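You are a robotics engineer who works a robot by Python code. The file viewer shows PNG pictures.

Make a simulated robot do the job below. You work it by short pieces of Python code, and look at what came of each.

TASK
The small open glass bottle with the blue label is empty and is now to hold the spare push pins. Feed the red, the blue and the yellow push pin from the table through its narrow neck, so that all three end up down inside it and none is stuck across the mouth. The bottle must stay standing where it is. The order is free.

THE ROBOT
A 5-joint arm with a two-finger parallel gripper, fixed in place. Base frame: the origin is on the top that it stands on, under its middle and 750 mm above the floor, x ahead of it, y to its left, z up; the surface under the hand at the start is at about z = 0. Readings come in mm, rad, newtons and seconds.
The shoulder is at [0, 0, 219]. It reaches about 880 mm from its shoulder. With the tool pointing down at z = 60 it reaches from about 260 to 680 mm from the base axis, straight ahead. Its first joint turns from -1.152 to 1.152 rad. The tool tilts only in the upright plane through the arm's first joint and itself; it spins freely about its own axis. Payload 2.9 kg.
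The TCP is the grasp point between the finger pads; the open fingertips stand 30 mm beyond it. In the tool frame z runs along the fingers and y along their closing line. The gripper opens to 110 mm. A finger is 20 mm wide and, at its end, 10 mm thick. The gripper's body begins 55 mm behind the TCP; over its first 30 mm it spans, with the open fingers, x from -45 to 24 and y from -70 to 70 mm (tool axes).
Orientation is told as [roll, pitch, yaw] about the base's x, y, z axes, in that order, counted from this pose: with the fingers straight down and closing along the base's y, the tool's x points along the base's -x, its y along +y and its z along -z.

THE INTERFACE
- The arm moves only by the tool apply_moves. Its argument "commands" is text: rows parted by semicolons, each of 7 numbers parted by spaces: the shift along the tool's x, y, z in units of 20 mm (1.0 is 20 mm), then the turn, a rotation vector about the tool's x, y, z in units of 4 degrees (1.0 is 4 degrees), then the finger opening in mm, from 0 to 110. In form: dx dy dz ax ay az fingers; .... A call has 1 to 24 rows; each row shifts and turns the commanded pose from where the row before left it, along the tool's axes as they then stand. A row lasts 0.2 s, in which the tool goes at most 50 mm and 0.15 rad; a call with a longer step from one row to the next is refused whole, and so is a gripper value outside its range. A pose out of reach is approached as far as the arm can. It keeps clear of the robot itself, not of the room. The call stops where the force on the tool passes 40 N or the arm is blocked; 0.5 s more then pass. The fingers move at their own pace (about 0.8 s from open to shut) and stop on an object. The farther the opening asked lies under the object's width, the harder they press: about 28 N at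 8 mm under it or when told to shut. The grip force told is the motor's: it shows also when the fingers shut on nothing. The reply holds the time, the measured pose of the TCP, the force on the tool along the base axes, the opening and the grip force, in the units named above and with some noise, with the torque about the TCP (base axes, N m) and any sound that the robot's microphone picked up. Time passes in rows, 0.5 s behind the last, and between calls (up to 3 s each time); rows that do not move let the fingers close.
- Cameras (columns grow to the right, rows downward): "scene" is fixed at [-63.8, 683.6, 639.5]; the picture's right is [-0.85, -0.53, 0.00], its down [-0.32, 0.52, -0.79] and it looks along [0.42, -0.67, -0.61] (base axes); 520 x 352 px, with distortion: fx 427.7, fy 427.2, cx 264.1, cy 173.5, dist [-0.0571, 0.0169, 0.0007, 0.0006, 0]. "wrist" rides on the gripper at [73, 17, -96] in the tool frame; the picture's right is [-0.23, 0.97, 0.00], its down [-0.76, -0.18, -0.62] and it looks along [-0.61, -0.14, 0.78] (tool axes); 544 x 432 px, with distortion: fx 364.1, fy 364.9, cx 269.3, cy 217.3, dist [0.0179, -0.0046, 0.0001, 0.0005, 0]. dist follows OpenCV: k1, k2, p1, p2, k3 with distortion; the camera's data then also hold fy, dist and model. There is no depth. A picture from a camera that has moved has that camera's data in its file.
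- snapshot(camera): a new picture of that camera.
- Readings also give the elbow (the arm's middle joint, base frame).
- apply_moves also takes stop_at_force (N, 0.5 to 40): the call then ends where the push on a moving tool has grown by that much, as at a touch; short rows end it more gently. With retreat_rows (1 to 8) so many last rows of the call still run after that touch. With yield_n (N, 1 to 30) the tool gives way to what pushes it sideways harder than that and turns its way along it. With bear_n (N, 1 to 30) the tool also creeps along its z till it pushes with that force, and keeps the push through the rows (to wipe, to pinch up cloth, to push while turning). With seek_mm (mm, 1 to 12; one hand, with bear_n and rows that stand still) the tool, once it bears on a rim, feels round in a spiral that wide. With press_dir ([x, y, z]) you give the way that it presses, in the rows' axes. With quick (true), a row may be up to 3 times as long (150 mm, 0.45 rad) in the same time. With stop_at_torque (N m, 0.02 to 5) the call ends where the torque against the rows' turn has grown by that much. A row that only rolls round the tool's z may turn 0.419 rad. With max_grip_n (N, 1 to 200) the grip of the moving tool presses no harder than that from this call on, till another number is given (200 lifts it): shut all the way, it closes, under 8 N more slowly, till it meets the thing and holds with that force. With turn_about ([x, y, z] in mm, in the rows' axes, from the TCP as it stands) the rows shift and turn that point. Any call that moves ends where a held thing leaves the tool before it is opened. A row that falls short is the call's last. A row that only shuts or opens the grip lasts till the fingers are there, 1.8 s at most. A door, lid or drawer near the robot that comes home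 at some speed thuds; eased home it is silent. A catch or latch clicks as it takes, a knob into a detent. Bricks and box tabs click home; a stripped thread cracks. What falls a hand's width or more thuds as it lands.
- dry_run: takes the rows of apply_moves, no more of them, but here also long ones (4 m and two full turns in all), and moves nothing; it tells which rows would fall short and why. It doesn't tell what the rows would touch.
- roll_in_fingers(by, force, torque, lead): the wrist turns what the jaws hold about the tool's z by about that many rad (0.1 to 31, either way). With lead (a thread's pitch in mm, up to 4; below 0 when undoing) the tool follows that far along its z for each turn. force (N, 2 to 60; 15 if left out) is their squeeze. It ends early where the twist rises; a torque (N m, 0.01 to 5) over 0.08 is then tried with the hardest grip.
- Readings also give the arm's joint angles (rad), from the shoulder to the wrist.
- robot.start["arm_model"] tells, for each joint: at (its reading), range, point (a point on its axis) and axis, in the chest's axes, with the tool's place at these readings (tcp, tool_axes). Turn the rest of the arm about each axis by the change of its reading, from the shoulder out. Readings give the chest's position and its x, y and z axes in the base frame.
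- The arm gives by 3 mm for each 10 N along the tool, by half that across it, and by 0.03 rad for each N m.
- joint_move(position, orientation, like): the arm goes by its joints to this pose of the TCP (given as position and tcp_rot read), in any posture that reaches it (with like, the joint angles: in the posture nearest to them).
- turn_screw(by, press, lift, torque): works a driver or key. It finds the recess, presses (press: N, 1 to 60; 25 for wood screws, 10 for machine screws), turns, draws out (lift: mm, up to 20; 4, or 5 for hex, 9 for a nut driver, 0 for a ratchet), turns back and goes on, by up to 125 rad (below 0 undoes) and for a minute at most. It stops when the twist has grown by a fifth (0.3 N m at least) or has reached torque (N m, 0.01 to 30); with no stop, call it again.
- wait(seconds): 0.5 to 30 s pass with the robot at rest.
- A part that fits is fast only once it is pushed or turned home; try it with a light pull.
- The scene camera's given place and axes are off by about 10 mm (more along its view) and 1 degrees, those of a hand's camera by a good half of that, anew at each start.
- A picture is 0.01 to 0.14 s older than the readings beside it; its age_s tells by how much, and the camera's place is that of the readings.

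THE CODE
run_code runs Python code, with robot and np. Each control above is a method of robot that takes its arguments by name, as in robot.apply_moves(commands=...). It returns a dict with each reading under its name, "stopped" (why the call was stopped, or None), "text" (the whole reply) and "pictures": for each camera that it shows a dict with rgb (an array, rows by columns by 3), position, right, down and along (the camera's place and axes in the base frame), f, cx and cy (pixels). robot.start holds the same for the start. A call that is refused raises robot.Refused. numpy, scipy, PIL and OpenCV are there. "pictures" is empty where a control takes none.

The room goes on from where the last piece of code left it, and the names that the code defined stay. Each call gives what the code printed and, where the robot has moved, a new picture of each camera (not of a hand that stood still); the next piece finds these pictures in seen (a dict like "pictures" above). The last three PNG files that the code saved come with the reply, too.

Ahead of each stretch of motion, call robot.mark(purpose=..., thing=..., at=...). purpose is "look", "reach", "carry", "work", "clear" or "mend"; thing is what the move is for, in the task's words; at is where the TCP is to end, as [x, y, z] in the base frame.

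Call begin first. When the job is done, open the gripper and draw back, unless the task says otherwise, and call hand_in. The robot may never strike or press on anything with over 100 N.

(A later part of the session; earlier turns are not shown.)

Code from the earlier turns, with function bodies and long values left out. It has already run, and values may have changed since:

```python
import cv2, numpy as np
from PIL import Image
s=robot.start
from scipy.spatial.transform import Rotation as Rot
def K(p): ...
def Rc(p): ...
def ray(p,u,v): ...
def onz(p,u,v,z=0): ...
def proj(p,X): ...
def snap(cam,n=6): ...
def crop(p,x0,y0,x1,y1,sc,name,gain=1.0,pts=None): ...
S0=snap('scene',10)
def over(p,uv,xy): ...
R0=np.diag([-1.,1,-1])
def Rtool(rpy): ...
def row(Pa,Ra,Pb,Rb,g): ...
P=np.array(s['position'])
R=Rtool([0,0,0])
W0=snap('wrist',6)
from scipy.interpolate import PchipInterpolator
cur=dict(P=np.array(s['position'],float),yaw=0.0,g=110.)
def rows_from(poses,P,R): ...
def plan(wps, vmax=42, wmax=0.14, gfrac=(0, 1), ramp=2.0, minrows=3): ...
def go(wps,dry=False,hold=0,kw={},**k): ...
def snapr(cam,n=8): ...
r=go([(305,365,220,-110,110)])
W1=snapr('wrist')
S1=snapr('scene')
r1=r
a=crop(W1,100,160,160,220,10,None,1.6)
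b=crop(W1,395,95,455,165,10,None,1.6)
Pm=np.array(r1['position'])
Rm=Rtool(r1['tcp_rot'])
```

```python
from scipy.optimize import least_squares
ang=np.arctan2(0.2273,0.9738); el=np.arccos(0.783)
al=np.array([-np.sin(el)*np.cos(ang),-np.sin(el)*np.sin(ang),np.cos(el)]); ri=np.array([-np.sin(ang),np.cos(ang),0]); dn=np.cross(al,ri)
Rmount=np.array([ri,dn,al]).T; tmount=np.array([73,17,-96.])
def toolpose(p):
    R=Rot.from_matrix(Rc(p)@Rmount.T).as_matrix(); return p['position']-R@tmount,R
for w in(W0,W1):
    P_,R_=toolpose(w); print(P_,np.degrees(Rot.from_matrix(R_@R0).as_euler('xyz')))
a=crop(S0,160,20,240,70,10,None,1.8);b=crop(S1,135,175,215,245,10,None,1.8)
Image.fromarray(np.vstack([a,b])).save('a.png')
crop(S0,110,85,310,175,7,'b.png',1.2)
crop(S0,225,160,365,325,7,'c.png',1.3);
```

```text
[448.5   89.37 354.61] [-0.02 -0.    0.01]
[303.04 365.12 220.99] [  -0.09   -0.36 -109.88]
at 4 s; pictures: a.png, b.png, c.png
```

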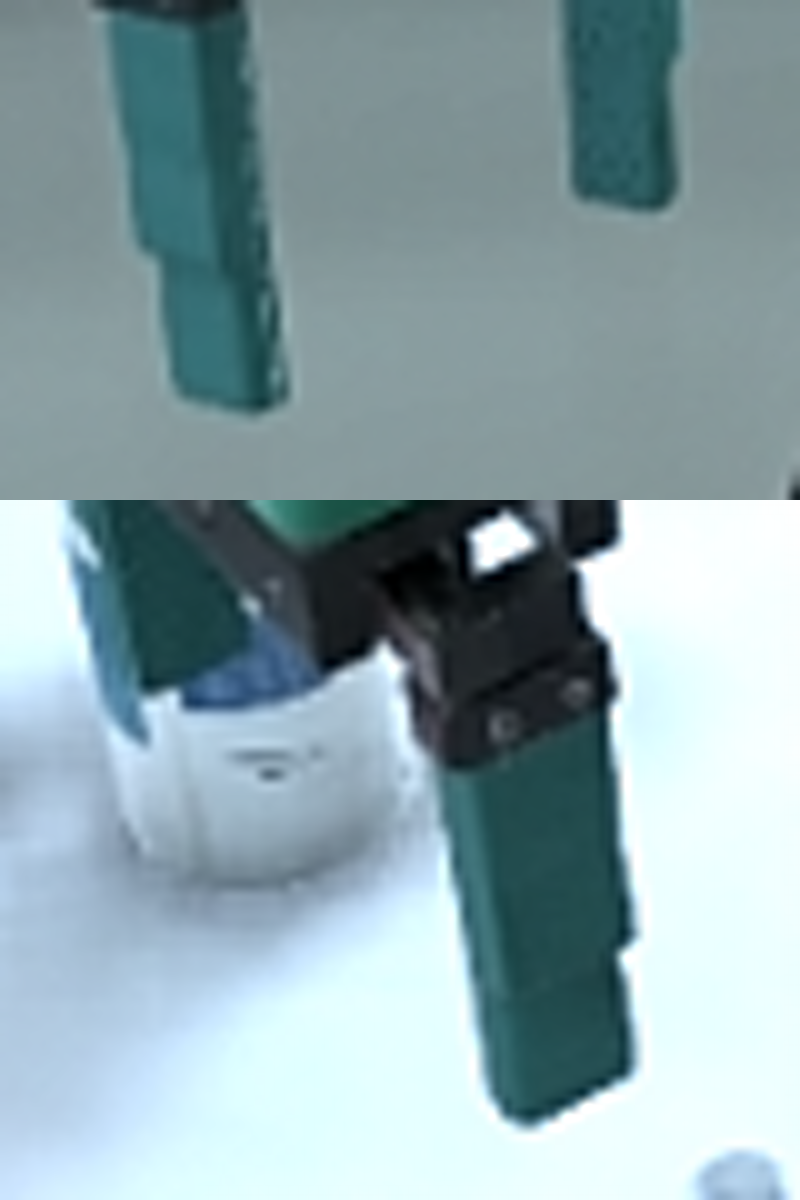

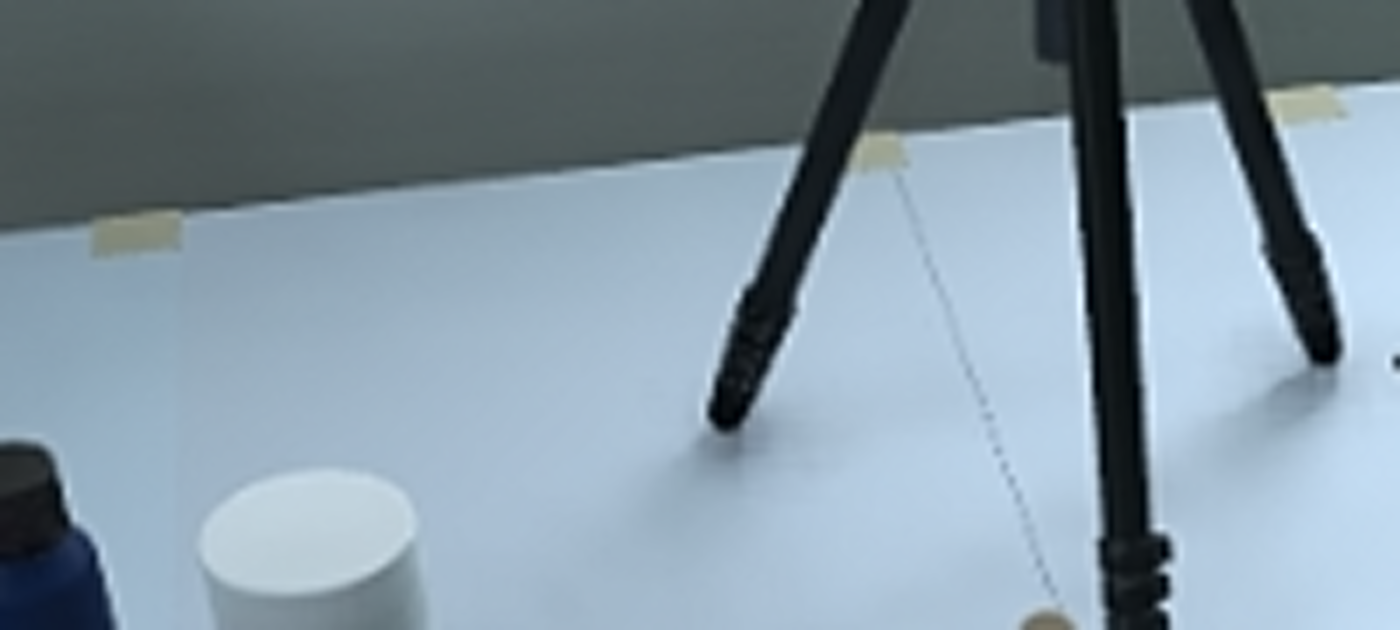

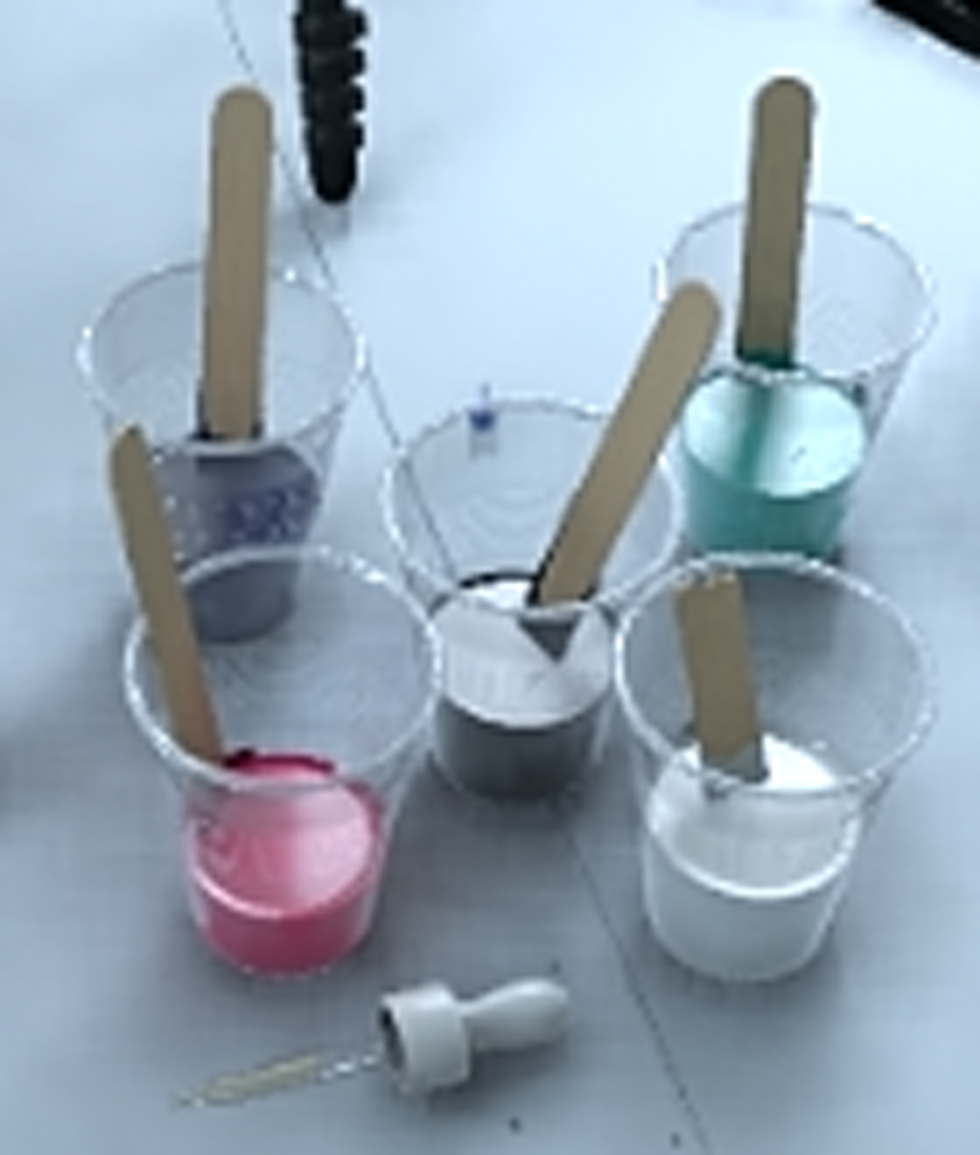

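```python
print(toolpose(r1['pictures']['wrist'])[0] if r1['pictures'] else None, toolpose(seen['wrist'])[0])
def cp(x,y,x0,y0,sc): return (x0+(x+.5)/sc-.5,y0+(y+.5)/sc-.5)
poses={0:toolpose(W0),1:toolpose(W1)}
poses[1]=((poses[1][0]+np.array(r1['position']))/2,poses[1][1])
# tool-frame points seen by wrist cam
padobs=[((1,-1,109.8),(128.2,167.3)),((-1,-1,109.8),(148.5,204.0)),((1,1,109.8),(407.8,106.6)),((-1,1,109.8),(407.8,152.3))]
# tool-frame points seen by scene cam
stool=[(0,(-9.6,-55,30),cp(573,198,160,20,10)),(0,(9.6,-55,30),cp(663,214,160,20,10)),(0,(9.6,55,30),cp(291,400,160,20,10)),
       (1,(9.6,55,30),cp(142,198,135,175,10)),(1,(9.6,-55,30),cp(492,602,135,175,10))]
obs=[] # name, view, uv, sigma
def add(n,view,uv,sg=0.6): obs.append((n,view,np.array(uv,float),sg))
add('yel','s',cp(186,946,180,230,14));add('yel',1,cp(198,124,210,35,8),.4)
add('red','s',cp(499,877,180,230,14));add('red',1,cp(163,509,210,35,8),.4)
add('blue','s',cp(480,385,270,200,20),1);add('blue',1,cp(1143,706,140,150,6))
add('mouth','s',cp(405,186,180,230,14));add('mouth',1,cp(654,922,210,35,8),.8)
add('pinkrim','s',cp(285,668,225,160,7));add('pinkrim',1,cp(346,515,140,150,6),1)
add('pinkstick','s',cp(126,428,225,160,7),1);add('pinkstick',1,cp(552,700,140,150,6),1.5)
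add('droptip','s',cp(172,1104,225,160,7),1);add('droptip',1,cp(374,342,0,0,2.5),1)
add('jar','s',cp(309,532,110,85,7));add('jar',0,cp(1066,142,0,0,2.5),1)
add('tapeA','s',cp(90,257,110,85,7));add('tapeA',0,cp(692,671,0,0,2.5))
add('tapeB','s',cp(181,248,110,85,7));add('tapeB',0,cp(651,651,0,0,2.5))
add('tapeC','s',cp(908,167,110,85,7));add('tapeC',0,cp(201,458,0,0,2.5))
zk={'yel':(6,1),'red':(6,1),'blue':(6,1),'tapeA':(0,1),'tapeB':(0,1),'tapeC':(0,1)}
def pj(p,c): 
    x=c[0]/c[2];y=c[1]/c[2];k1,k2,p1,p2,k3=p['dist'];r2=x*x+y*y;f=1+k1*r2+k2*r2*r2
    return np.array([p['f']*(x*f+2*p1*x*y+p2*(r2+2*x*x))+p['cx'],p['fy']*(y*f+p1*(r2+2*y*y)+2*p2*x*y)+p['cy']])
Rs0=Rot.from_matrix(Rc(S0)).as_matrix()
rv=lambda v:Rot.from_rotvec(np.radians(v)).as_matrix()
def cam_of(view,x,pk):
    if view=='s': return S0['position']+x[6:9],Rs0@rv(x[9:12])
    P,R=tp(view,x,pk); return P+R@(tmount+x[0:3]),R@Rmount@rv(x[3:6])
def tp(view,x,pk):
    i=14+6*pk.index(view); P,R=poses[view]; return P+x[i:i+3],rv(x[i+3:i+6])@R
def solve(verbose=True):
    global X,PK,PT
    names=sorted({o[0] for o in obs}); pk=list(poses); n0=14+6*len(pk)
    x0=np.zeros(n0+3*len(names))
    for j,n in enumerate(names):
        o=[o for o in obs if o[0]==n][0]; C,R=cam_of(o[1],x0,pk); p=dict(S0 if o[1]=='s' else W0,position=C,right=R[:,0],down=R[:,1],along=R[:,2])
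        x0[n0+3*j:n0+3*j+3]=onz(p,*o[2],20)
    def res(x,lab=False):
        r=[x[0:3]/4,x[3:6]/.5,x[6:9]/10,x[9:12]/1,[x[12]/.4,x[13]/.4]];L=['wt','wr','st','sr','pad']
        for k in range(len(pk)): r+=[x[14+6*k:17+6*k]/.4,x[17+6*k:20+6*k]/.1];L+=['p%s'%pk[k],'r%s'%pk[k]]
        Rw=Rmount@rv(x[3:6]);tw=tmount+x[:3]
        for (a,b,g),uv in padobs: r.append((pj(W0,Rw.T@(np.array([a*(9.7+x[12]),b*g/2,30+x[13]])-tw))-uv)/.4);L.append('padobs')
        cams={v:cam_of(v,x,pk) for v in pk+['s']}
        C,R=cams['s']
        for v,t,uv in stool:
            P,Rt=tp(v,x,pk); r.append((pj(S0,R.T@(P+Rt@np.array(t)-C))-uv)/.7);L.append('stool')
        for n,v,uv,sg in obs:
            j=n0+3*names.index(n);C,R=cams[v]; r.append((pj(S0 if v=='s' else W0,R.T@(x[j:j+3]-C))-uv)/sg);L.append(n+str(v))
        for n,(z,sg) in zk.items():
            if n in names: r.append([(x[n0+3*names.index(n)+2]-z)/sg]);L.append('z'+n)
        return list(zip(L,r)) if lab else np.concatenate(r)
    o=least_squares(res,x0); X=o.x;PK=pk; cov=np.linalg.inv(o.jac.T@o.jac); sd=np.sqrt(np.diag(cov))
    PT={n:X[n0+3*j:n0+3*j+3] for j,n in enumerate(names)}
    if verbose:
        print('cost',o.cost,'wrist',X[:6],sd[:6],'scene',X[6:12],'pad',X[12:14])
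        for j,n in enumerate(names): print(n,PT[n],sd[n0+3*j:n0+3*j+3])
        print([(l,np.round(v,1)) for l,v in res(X,True) if np.abs(v).max()>1.6])
def cal(p,view=None):
    if view is not None: C,R=cam_of(view,X,PK)
    else:
        P,Rt=toolpose(p); C,R=P+Rt@(tmount+X[:3]),Rt@Rmount@rv(X[3:6])
    return dict(p,position=C,right=R[:,0],down=R[:,1],along=R[:,2])
solve()
```

```text
None [303.04 365.12 220.99]
cost 4.5364208891883235 wrist [-2.21  0.68 -1.78 -0.19  0.06  0.11] [0.44 0.71 0.55 0.19 0.24 0.09] scene [-6.41  9.84 -8.8  -0.05 -0.38 -0.49] pad [-0.23 -0.04]
blue [227.18 105.83   5.98] [1.43 1.85 0.96]
droptip [170.2  357.73  12.46] [1.41 1.25 2.32]
jar [495.31 218.56 121.06] [1.23 1.17 1.66]
mouth [287.89 307.97  78.84] [0.81 1.15 1.74]
pinkrim [183.49 287.73  90.79] [1.05 1.22 1.48]
pinkstick [226.05 289.28 148.83] [1.24 1.61 1.81]
red [251.49 344.35   6.07] [0.88 0.84 0.89]
tapeA [846.19  11.5   -0.1 ] [2.93 2.37 0.97]
tapeB [819.29 -12.44   0.1 ] [2.8  2.38 0.97]
tapeC [ 603.04 -230.97   -0.01] [1.94 2.85 0.98]
yel [278.01 373.74   6.05] [0.82 0.78 0.9 ]
[]
at 4 s; pictures: none, as the robot has not moved
```

```python
SC=cal(S1,'s')
cups={n:onz(SC,*cp(x,y,225,160,7),91) for n,(x,y) in dict(pink=(285,668),grey=(222,352),silver=(532,507),white=(774,673),teal=(795,291)).items()}
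sticks={n:onz(SC,*cp(x,y,225,160,7),149) for n,(x,y) in dict(pink=(126,428),grey=(243,87),silver=(700,283),teal=(786,76),white=(706,578)).items()}
print(cups,sticks)
print('tripod foot',onz(SC,*cp(334,192,225,160,7),6))
P_,R_=tp(1,X,PK)
def drawbox(a,p,P_,R_,lo,hi,x0,y0,sc,col):
    import itertools
    V=np.array(list(itertools.product(*zip(lo,hi))),float); U=proj(p,P_+V@R_.T); U=((U-[x0,y0]+.5)*sc-.5).round().astype(int)
    for i in range(8):
        for j in range(i):
            if bin(i^j).count('1')==1: cv2.line(a,tuple(map(int,U[i])),tuple(map(int,U[j])),col,1)
a=crop(S1,70,80,220,245,7,'b.png',2.2)
drawbox(a,SC,P_,R_,(-45,-70,-85),(24,70,-55),70,80,7,(255,0,0))
drawbox(a,SC,P_,R_,(-10,-65,-30),(10,-55,30),70,80,7,(255,255,0))
for z in(-110,-130):
    U=proj(SC,P_+np.array([[38*np.cos(t),38*np.sin(t),z] for t in np.linspace(0,6.3,40)])@R_.T);cv2.polylines(a,[((U-[70,80]+.5)*7).astype(np.int32)],False,(0,255,255))
U=proj(SC,P_+R_@(tmount+X[:3]))[0];cv2.circle(a,tuple(map(int,(U-[70,80]+.5)*7)),4,(255,0,255),-1)
Image.fromarray(a).save('a.png')
```

```text
{'pink': array([183.47, 287.25,  91.  ]), 'grey': array([256.77, 202.55,  91.  ]), 'silver': array([159.6 , 208.84,  91.  ]), 'white': array([ 84.76, 226.4 ,  91.  ]), 'teal': array([138.31,  97.82,  91.  ])} {'pink': array([226.09, 288.93, 149.  ]), 'grey': array([273.78, 165.51, 149.  ]), 'silver': array([136.8 , 171.63, 149.  ]), 'teal': array([154.41,  83.39, 149.  ]), 'white': array([ 92.36, 259.56, 149.  ])}
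tripod foot [319.82  40.42   6.  ]
at 4 s; pictures: b.png, a.png
```

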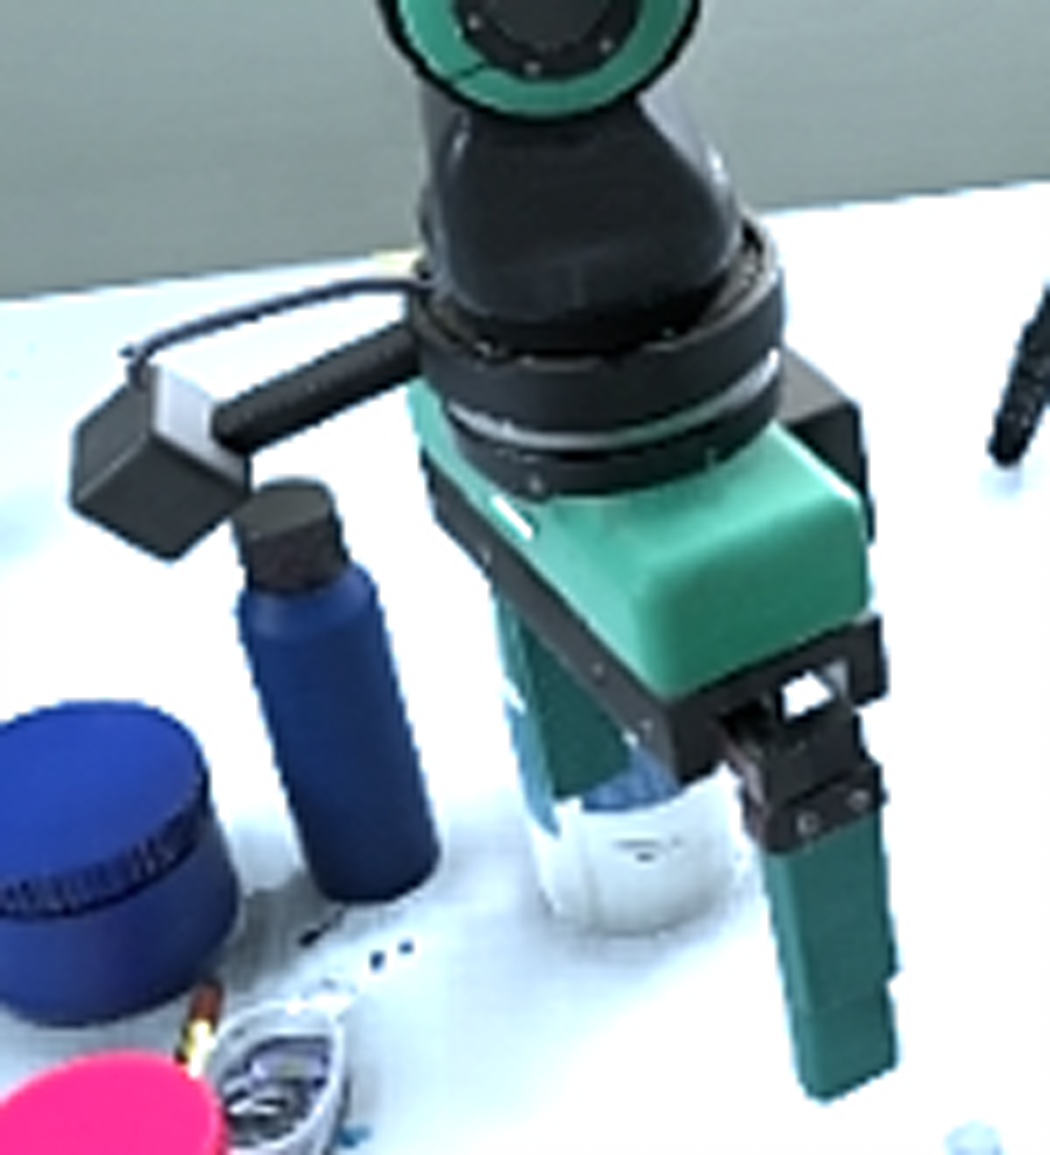

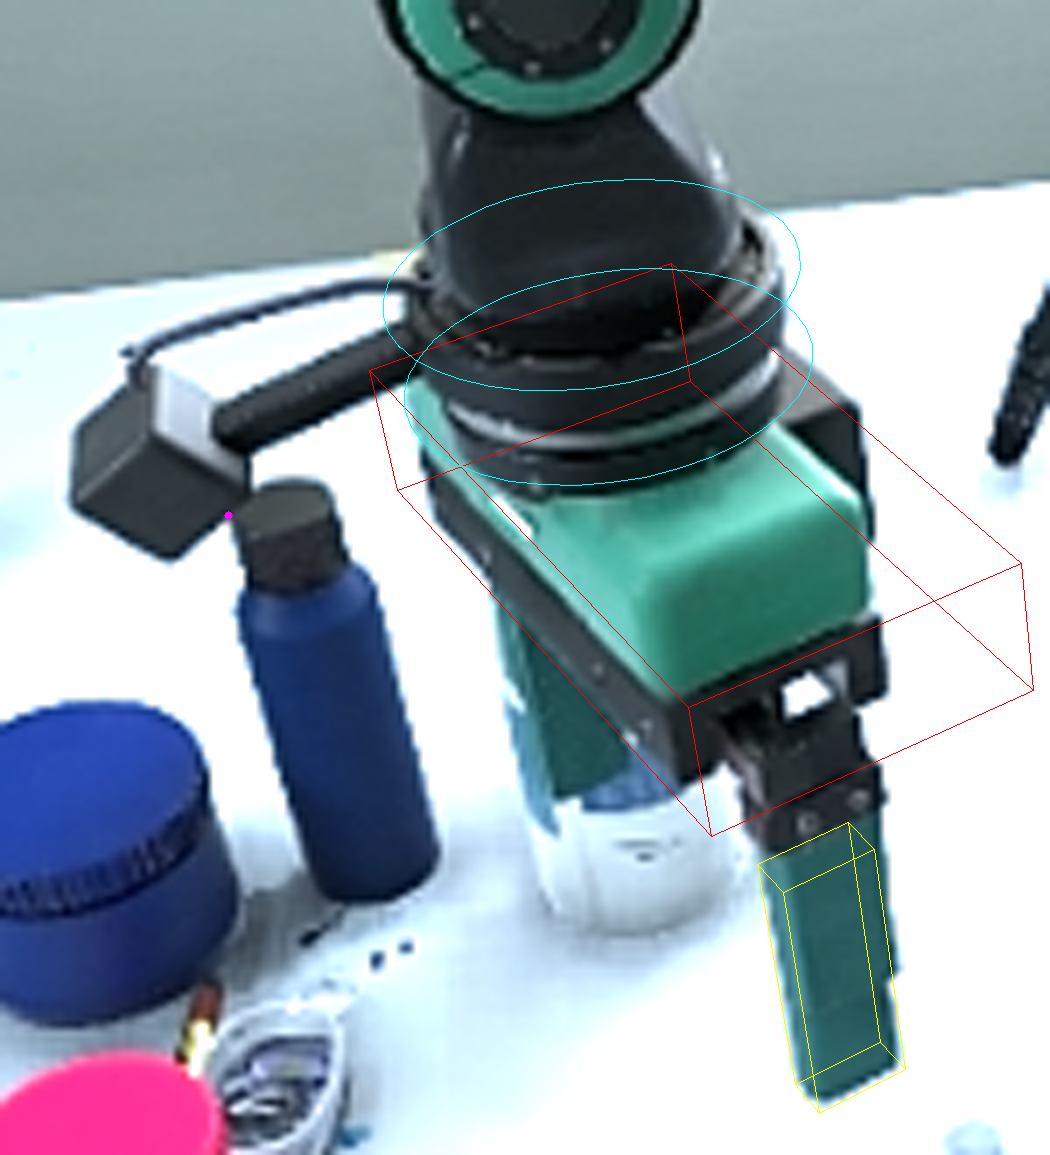

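```python
robot.mark(purpose='reach',thing='yellow push pin',at=[278,373.7,62])
r2=go([(280,373,135,-110,26),(278,373.7,62,-110,26)],vmax=28,hold=1)
W2=snapr('wrist');S2=snapr('scene')
print(toolpose(W2)[0],np.degrees(Rot.from_matrix(toolpose(W2)[1]@R0).as_euler('xyz')))
crop(W2,0,0,544,432,2.5,'a.png',1.3)
print(proj(cal(W2),[[278,373.7,0],[278,373.7,12]]))
crop(W2,220,90,320,200,10,'b.png',1.4);
```

```text
9 rows; stopped: None
clock: 5.8
position: [277.6, 374.7, 61.9]
tcp_rot: [0.0, 0.0, -1.917]
force: [-0.4, -0.4, 0.5]
ft_torque: [0.01, 0.03, 0.03]
grip_width: 26.1
grasp_force: 0.2
joint angles: [-0.932, 0.578, 0.0, 1.799, 0.0, 0.764, 2.848]

[277.2  372.86  61.65] [  -0.05   -0.11 -109.84]
[[266.8  123.27]
 [266.7  134.95]]
at 6 s; pictures: scene, wrist, a.png, b.png
```

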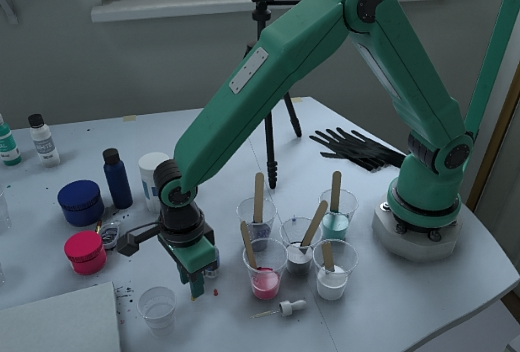

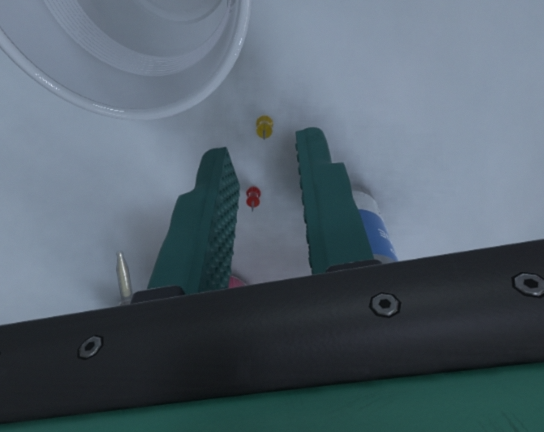

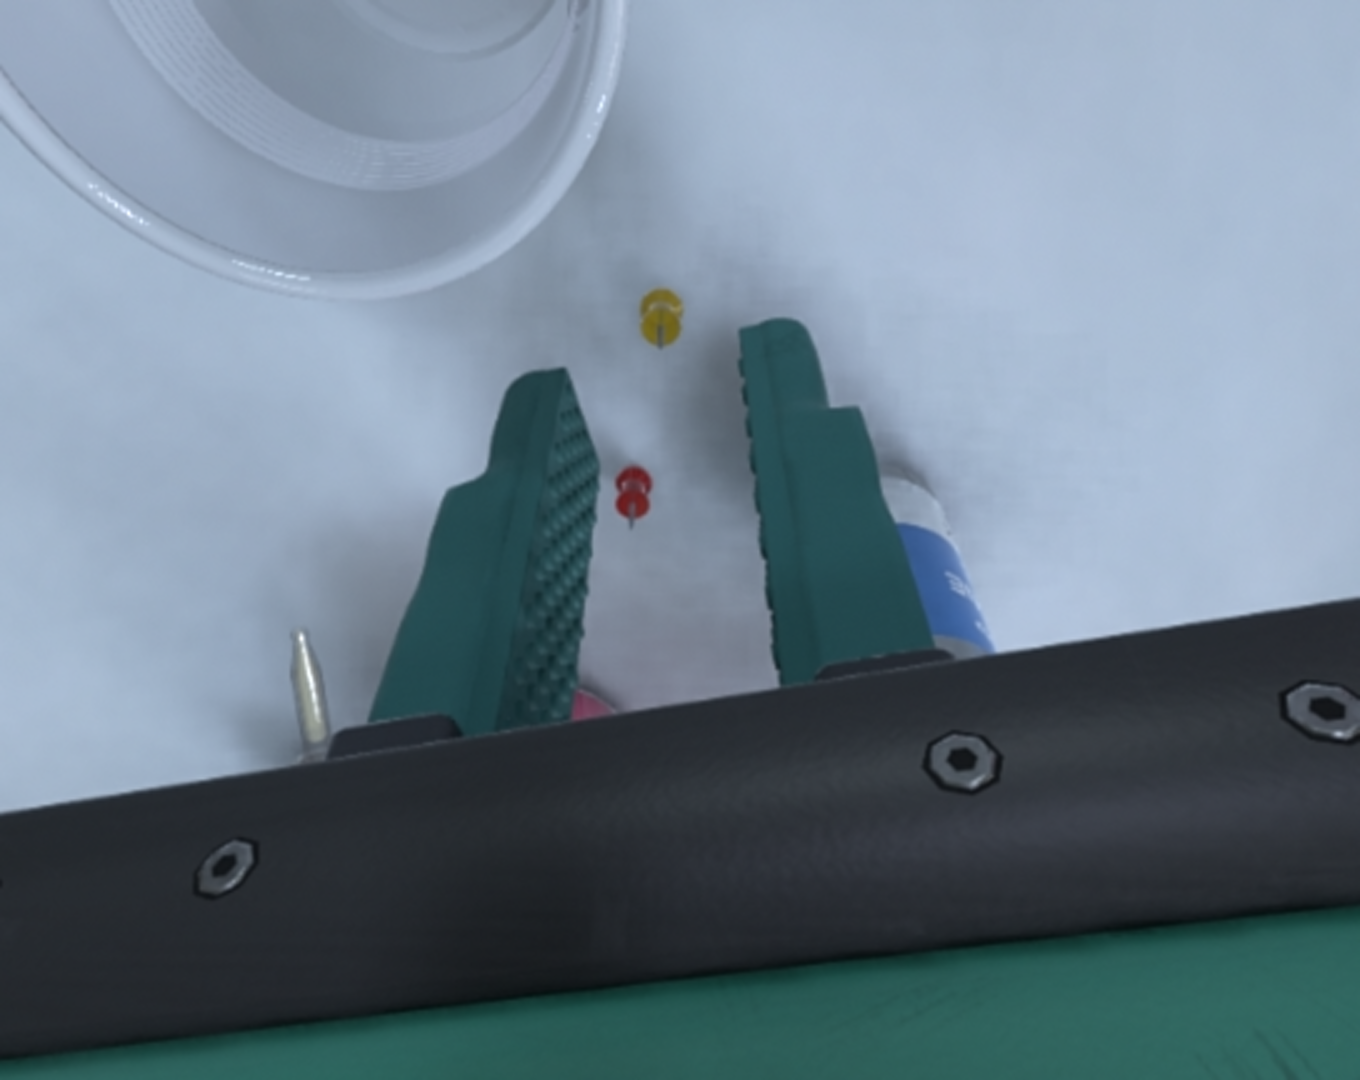

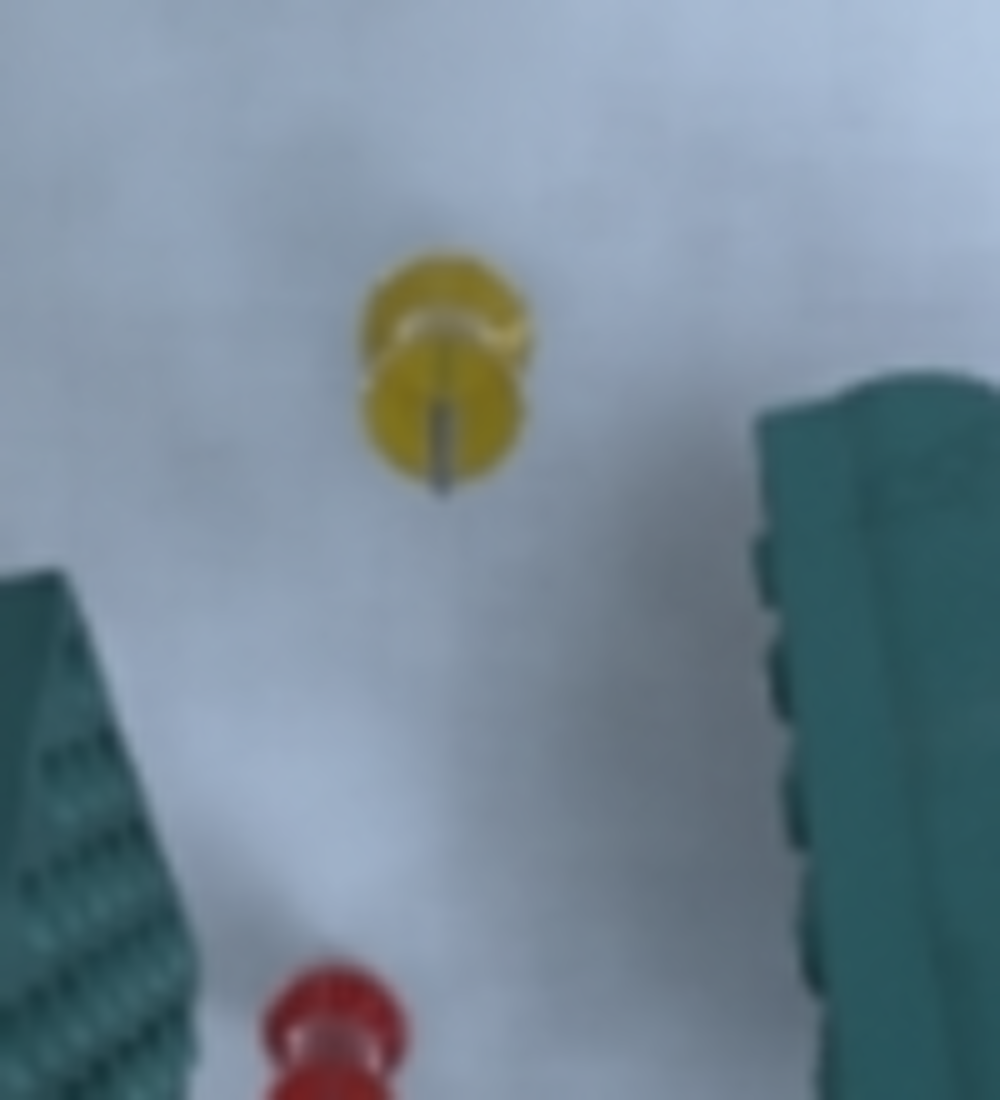

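```python
a=crop(W2,245,108,285,148,20,None,1.6);b=crop(W2,233,178,273,218,20,None,1.6)
Image.fromarray(np.hstack([a,b])).save('a.png')
crop(S2,105,200,255,320,8,'b.png',1.8);
```

```text
at 6 s; pictures: a.png, b.png
```

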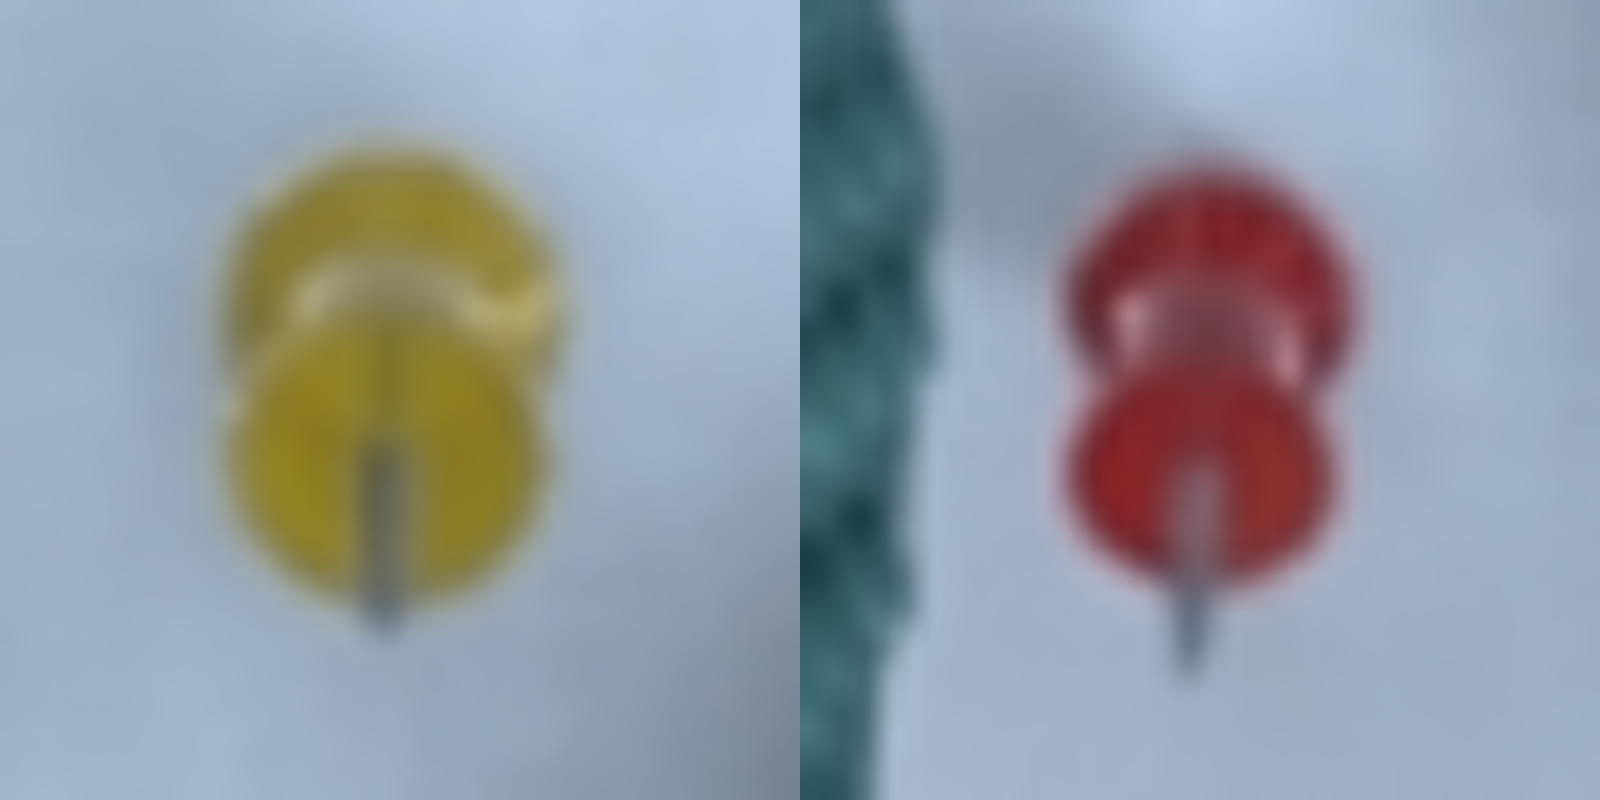

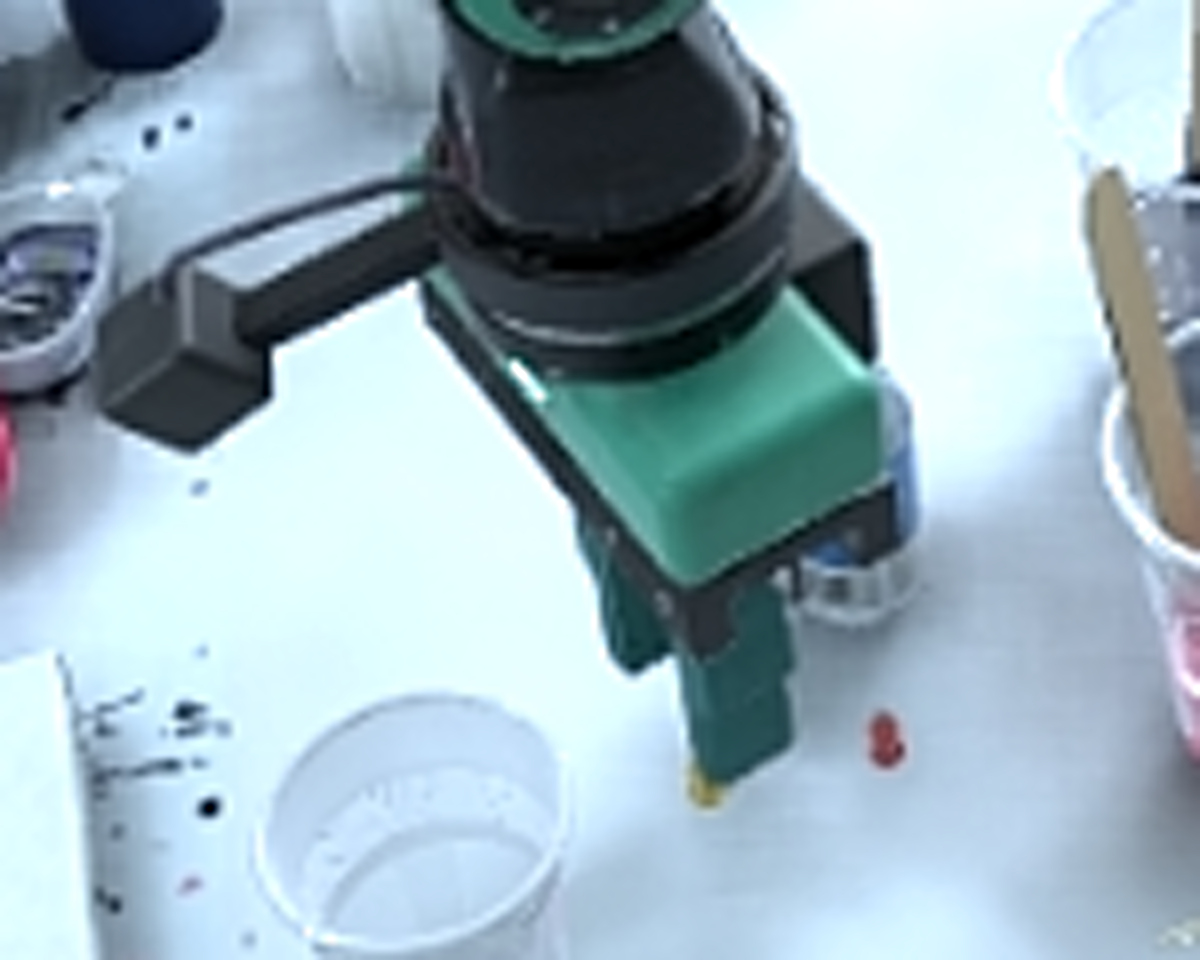

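```python
def addpose(k,W,r,cmd=None):
    P,R=toolpose(W); P2=np.array(r['position']); R2=Rtool(r['tcp_rot'])
    Pc=cur['P'] if cmd is None else cmd
    poses[k]=((P+P2+Pc)/3,Rot.from_matrix([R,R2]).mean().as_matrix())
addpose(2,W2,r2); addpose(1,W1,r1,np.array([305,365,220.]))
add('yel',2,cp(389,377,245,108,20),.4);add('red',2,cp(407,378,233,178,20),.4);add('droptip',2,cp(300,631,0,0,2.5),1)
padobs+= [((1,-1,26.05),cp(62,567,220,90,10)),((-1,-1,26.05),cp(200,965,220,90,10)),((1,1,26.05),cp(754,413,220,90,10))]
zk.update(yel=(5.3,.6),red=(5.3,.6),blue=(5.3,.6))
solve()
C2=cal(W2,2)
for n,x0,y0,b,t,tip,wb,wt in(('yel',245,108,(392,300),(386,462),(383,645),340,326),('red',233,178,(411,283),(402,480),(388,690),295,275)):
    B=onz(C2,*cp(*b,x0,y0,20),0.7);T,_=over(C2,cp(*t,x0,y0,20),B);Tp,_=over(C2,cp(*tip,x0,y0,20),B)
    print(n,B,T,Tp,wb/20*((B-C2['position'])@C2['along'])/364,wt/20*((T-C2['position'])@C2['along'])/364)
P_,R_=tp(2,X,PK);print(P_,R_.T@(PT['yel']-P_))
C1=cal(W1,1);d=(PT['mouth']-C1['position'])@C1['along'];print('neck',185/8*d/364,135/8*(d+10)/364)
```

```text
cost 32.035108325869594 wrist [-2.8   1.4  -1.87 -0.07 -0.19  0.04] [0.39 0.46 0.49 0.17 0.16 0.08] scene [-5.73 12.96 -8.21 -0.05 -0.21 -0.4 ] pad [-0.24 -0.29]
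blue [227.17 108.16   5.21] [1.11 1.48 0.59]
droptip [169.99 359.24  12.01] [1.25 0.84 1.47]
jar [495.45 218.24 120.13] [1.21 1.05 1.61]
mouth [287.97 308.91  78.06] [0.67 1.06 1.72]
pinkrim [183.39 288.58  89.81] [0.93 1.13 1.43]
pinkstick [226.2  289.82 147.93] [1.19 1.57 1.8 ]
red [251.41 345.91   5.12] [0.51 0.54 0.54]
tapeA [844.88  10.34  -0.18] [2.81 1.99 0.97]
tapeB [818.06 -13.58   0.03] [2.68 2.   0.97]
tapeC [ 602.14 -232.47   -0.1 ] [1.86 2.38 0.98]
yel [277.85 375.21   5.32] [0.44 0.47 0.56]
[('padobs', array([ 3.4, -1. ])), ('padobs', array([ 2.8, -0.8])), ('padobs', array([-4.4,  1.6]))]
yel [277.71 375.05   0.7 ] [277.69 375.07   9.21] [277.74 375.03  18.05] 7.881389282359954 7.259058552483365
red [251.37 346.02   0.7 ] [251.45 345.96   9.51] [251.44 345.97  18.24] 7.817859693194675 7.028064116014732
[277.66 373.22  62.1 ] [ 2.03 -0.48 56.79]
neck 17.036021709852132 12.895290419099108
at 6 s; pictures: none, as the robot has not moved
```

```python
pad0=list(padobs)
for off in(0.9,1.2,1.5):
    padobs=[((a,b,g+off),uv) for (a,b,g),uv in pad0]; print(off);solve(off==1.5)
    P_,R_=tp(2,X,PK);print(X[:6],X[12:14],P_,R_.T@(PT['yel']-P_),PT['yel'])
```

```text
0.9
[-2.12  1.46 -2.96 -0.08 -0.17  0.05] [-0.15 -0.21] [277.7  373.27  62.05] [ 2.2  -0.48 56.74] [277.95 375.43   5.31]
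1.2
[-1.89  1.49 -3.32 -0.08 -0.16  0.06] [-0.12 -0.19] [277.71 373.29  62.03] [ 2.26 -0.48 56.72] [277.98 375.51   5.31]
1.5
cost 8.81430194835109 wrist [-1.66  1.51 -3.69 -0.09 -0.15  0.06] [0.39 0.47 0.49 0.17 0.16 0.08] scene [-6.22 12.95 -7.94 -0.05 -0.24 -0.39] pad [-0.1  -0.16]
blue [227.05 106.97   5.24] [1.11 1.49 0.59]
droptip [169.72 359.76  12.74] [1.25 0.84 1.48]
jar [494.79 218.93 120.99] [1.21 1.05 1.61]
mouth [288.04 308.75  77.98] [0.67 1.07 1.72]
pinkrim [183.08 288.74  90.41] [0.93 1.13 1.43]
pinkstick [225.9  289.82 148.57] [1.19 1.57 1.8 ]
red [251.37 346.07   5.22] [0.51 0.54 0.54]
tapeA [845.74  10.32  -0.16] [2.82 2.   0.97]
tapeB [818.84 -13.68   0.04] [2.69 2.   0.97]
tapeC [ 602.11 -233.23   -0.11] [1.87 2.38 0.98]
yel [278.01 375.58   5.3 ] [0.44 0.47 0.56]
[]
[-1.66  1.51 -3.69 -0.09 -0.15  0.06] [-0.1  -0.16] [277.72 373.31  62.01] [ 2.32 -0.48 56.7 ] [278.01 375.58   5.3 ]
at 6 s; pictures: none, as the robot has not moved
```

```python
def grip(g,n=1,**kw):
    r=robot.apply_moves(commands=';'.join(['0 0 0 0 0 0 %.1f'%g]*n),**kw); cur['g']=g
    print('stopped:',r['stopped']);print(r['text'].split('elbow')[0]); 
    rest=r['text'].split('chest axes')[1].split('\n')[1:]
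    if rest: print(rest)
    return r
robot.mark(purpose='reach',thing='yellow push pin',at=[278.2,375.7,33.5])
r=go([(278.2,375.6,50,-110,22),(278.2,375.7,33.5,-110,18)],vmax=12,kw=dict(max_grip_n=8))
r3=grip(0,max_grip_n=8)
W3=snapr('wrist');print(toolpose(W3)[0])
crop(W3,220,110,320,210,10,'a.png',1.7);
```

```text
5 rows; stopped: None
clock: 7.2
position: [279.0, 376.8, 33.6]
tcp_rot: [0.0, -0.002, -1.917]
force: [-0.6, 0.0, -0.4]
ft_torque: [-0.02, 0.03, -0.01]
grip_width: 20.2
grasp_force: 0.1
joint angles: [-0.934, 0.637, 0.0, 1.798, 0.0, 0.709, 2.85]

stopped: None
clock: 9.0
position: [279.4, 377.0, 33.5]
tcp_rot: [0.0, -0.002, -1.917]
force: [-0.3, -0.2, -0.4]
mean force: [-0.01, -0.18, 0.17]
ft_torque: [0.03, 0.01, -0.01]
grip_width: 6.1
grasp_force: 9.2
joint angles: [-0.934, 0.639, 0.0, 1.796, 0.0, 0.709, 2.85]

[278.98 374.7   33.8 ]
at 9 s; pictures: scene, wrist, a.png
```

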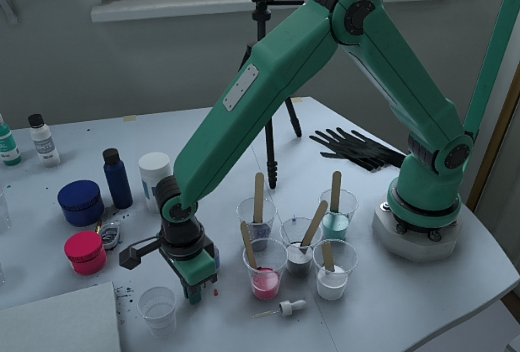

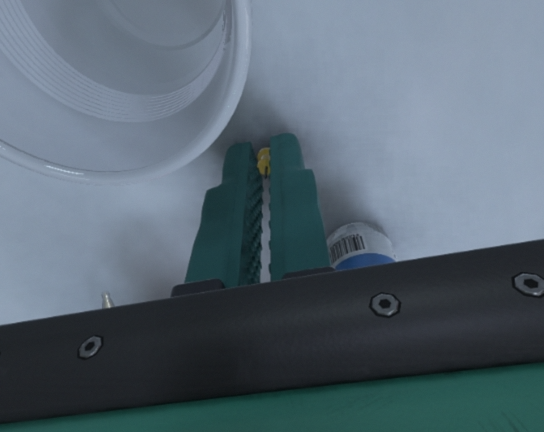

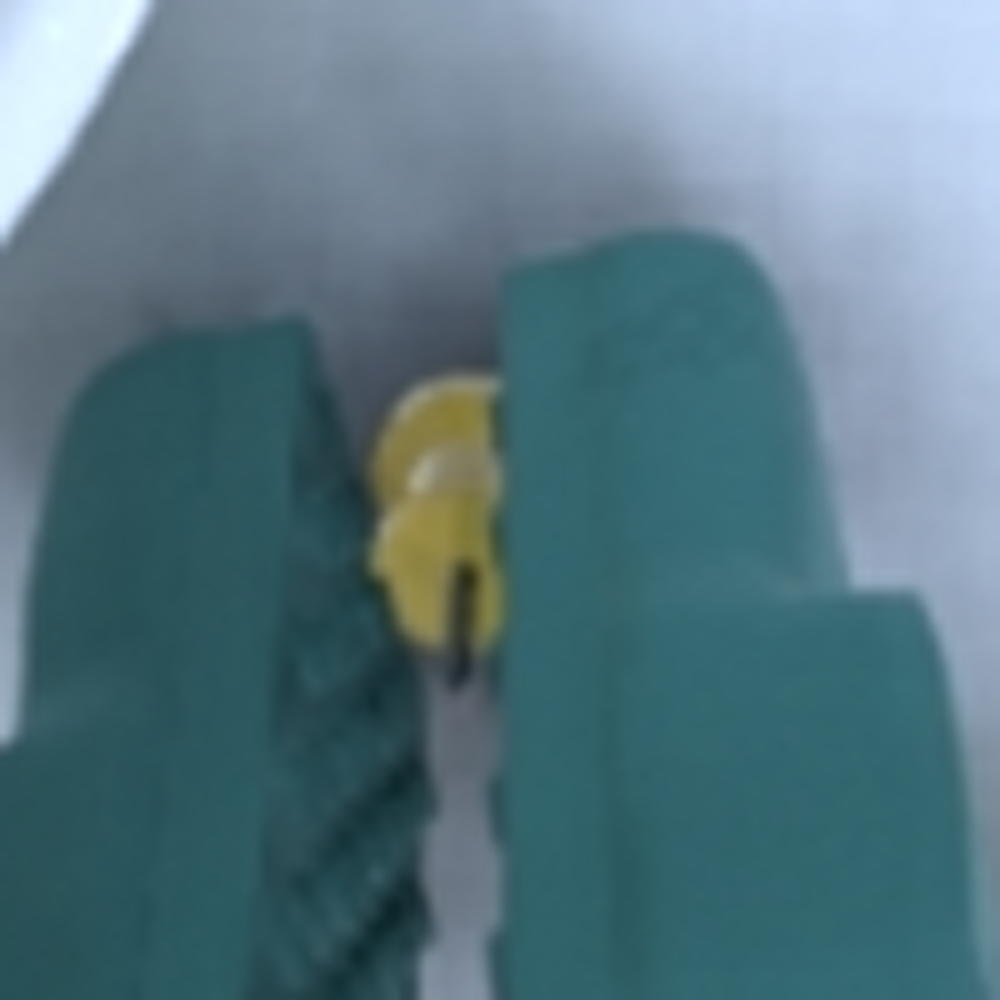

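```python
def tcam():
    R=Rmount@rv(X[3:6]); return dict(W0,position=tmount+X[:3],right=R[:,0],down=R[:,1],along=R[:,2])
print('flange',onz(tcam(),*cp(465,567,220,110,10),33.5-9.4),'tip',onz(tcam(),*cp(457,690,220,110,10),33.5-18.2))
robot.mark(purpose='carry',thing='yellow push pin',at=[288,308.8,150])
r4=go([(278.6,373,85,-110,0),(281,355,130,-110,0),(288,308.8,150,-110,0)],vmax=28,hold=1)
W4=snapr('wrist');S4=snapr('scene');print(toolpose(W4)[0])
addpose(4,W4,r4)
crop(W4,210,60,320,190,9,'a.png',1.5);crop(S4,170,180,250,285,10,'b.png',1.6);
```

```text
flange [ 0.45  0.29 24.1 ] tip [ 0.45  0.06 15.3 ]
9 rows; stopped: None
clock: 11.1
position: [288.9, 310.7, 148.8]
tcp_rot: [0.0, 0.0, -1.917]
force: [-0.2, -0.3, -0.2]
ft_torque: [0.0, 0.0, 0.01]
grip_width: 6.2
grasp_force: 9.8
joint angles: [-0.822, 0.325, 0.0, 1.89, 0.0, 0.927, 2.738]

[288.91 311.55 149.53]
at 11 s; pictures: scene, wrist, a.png, b.png
```

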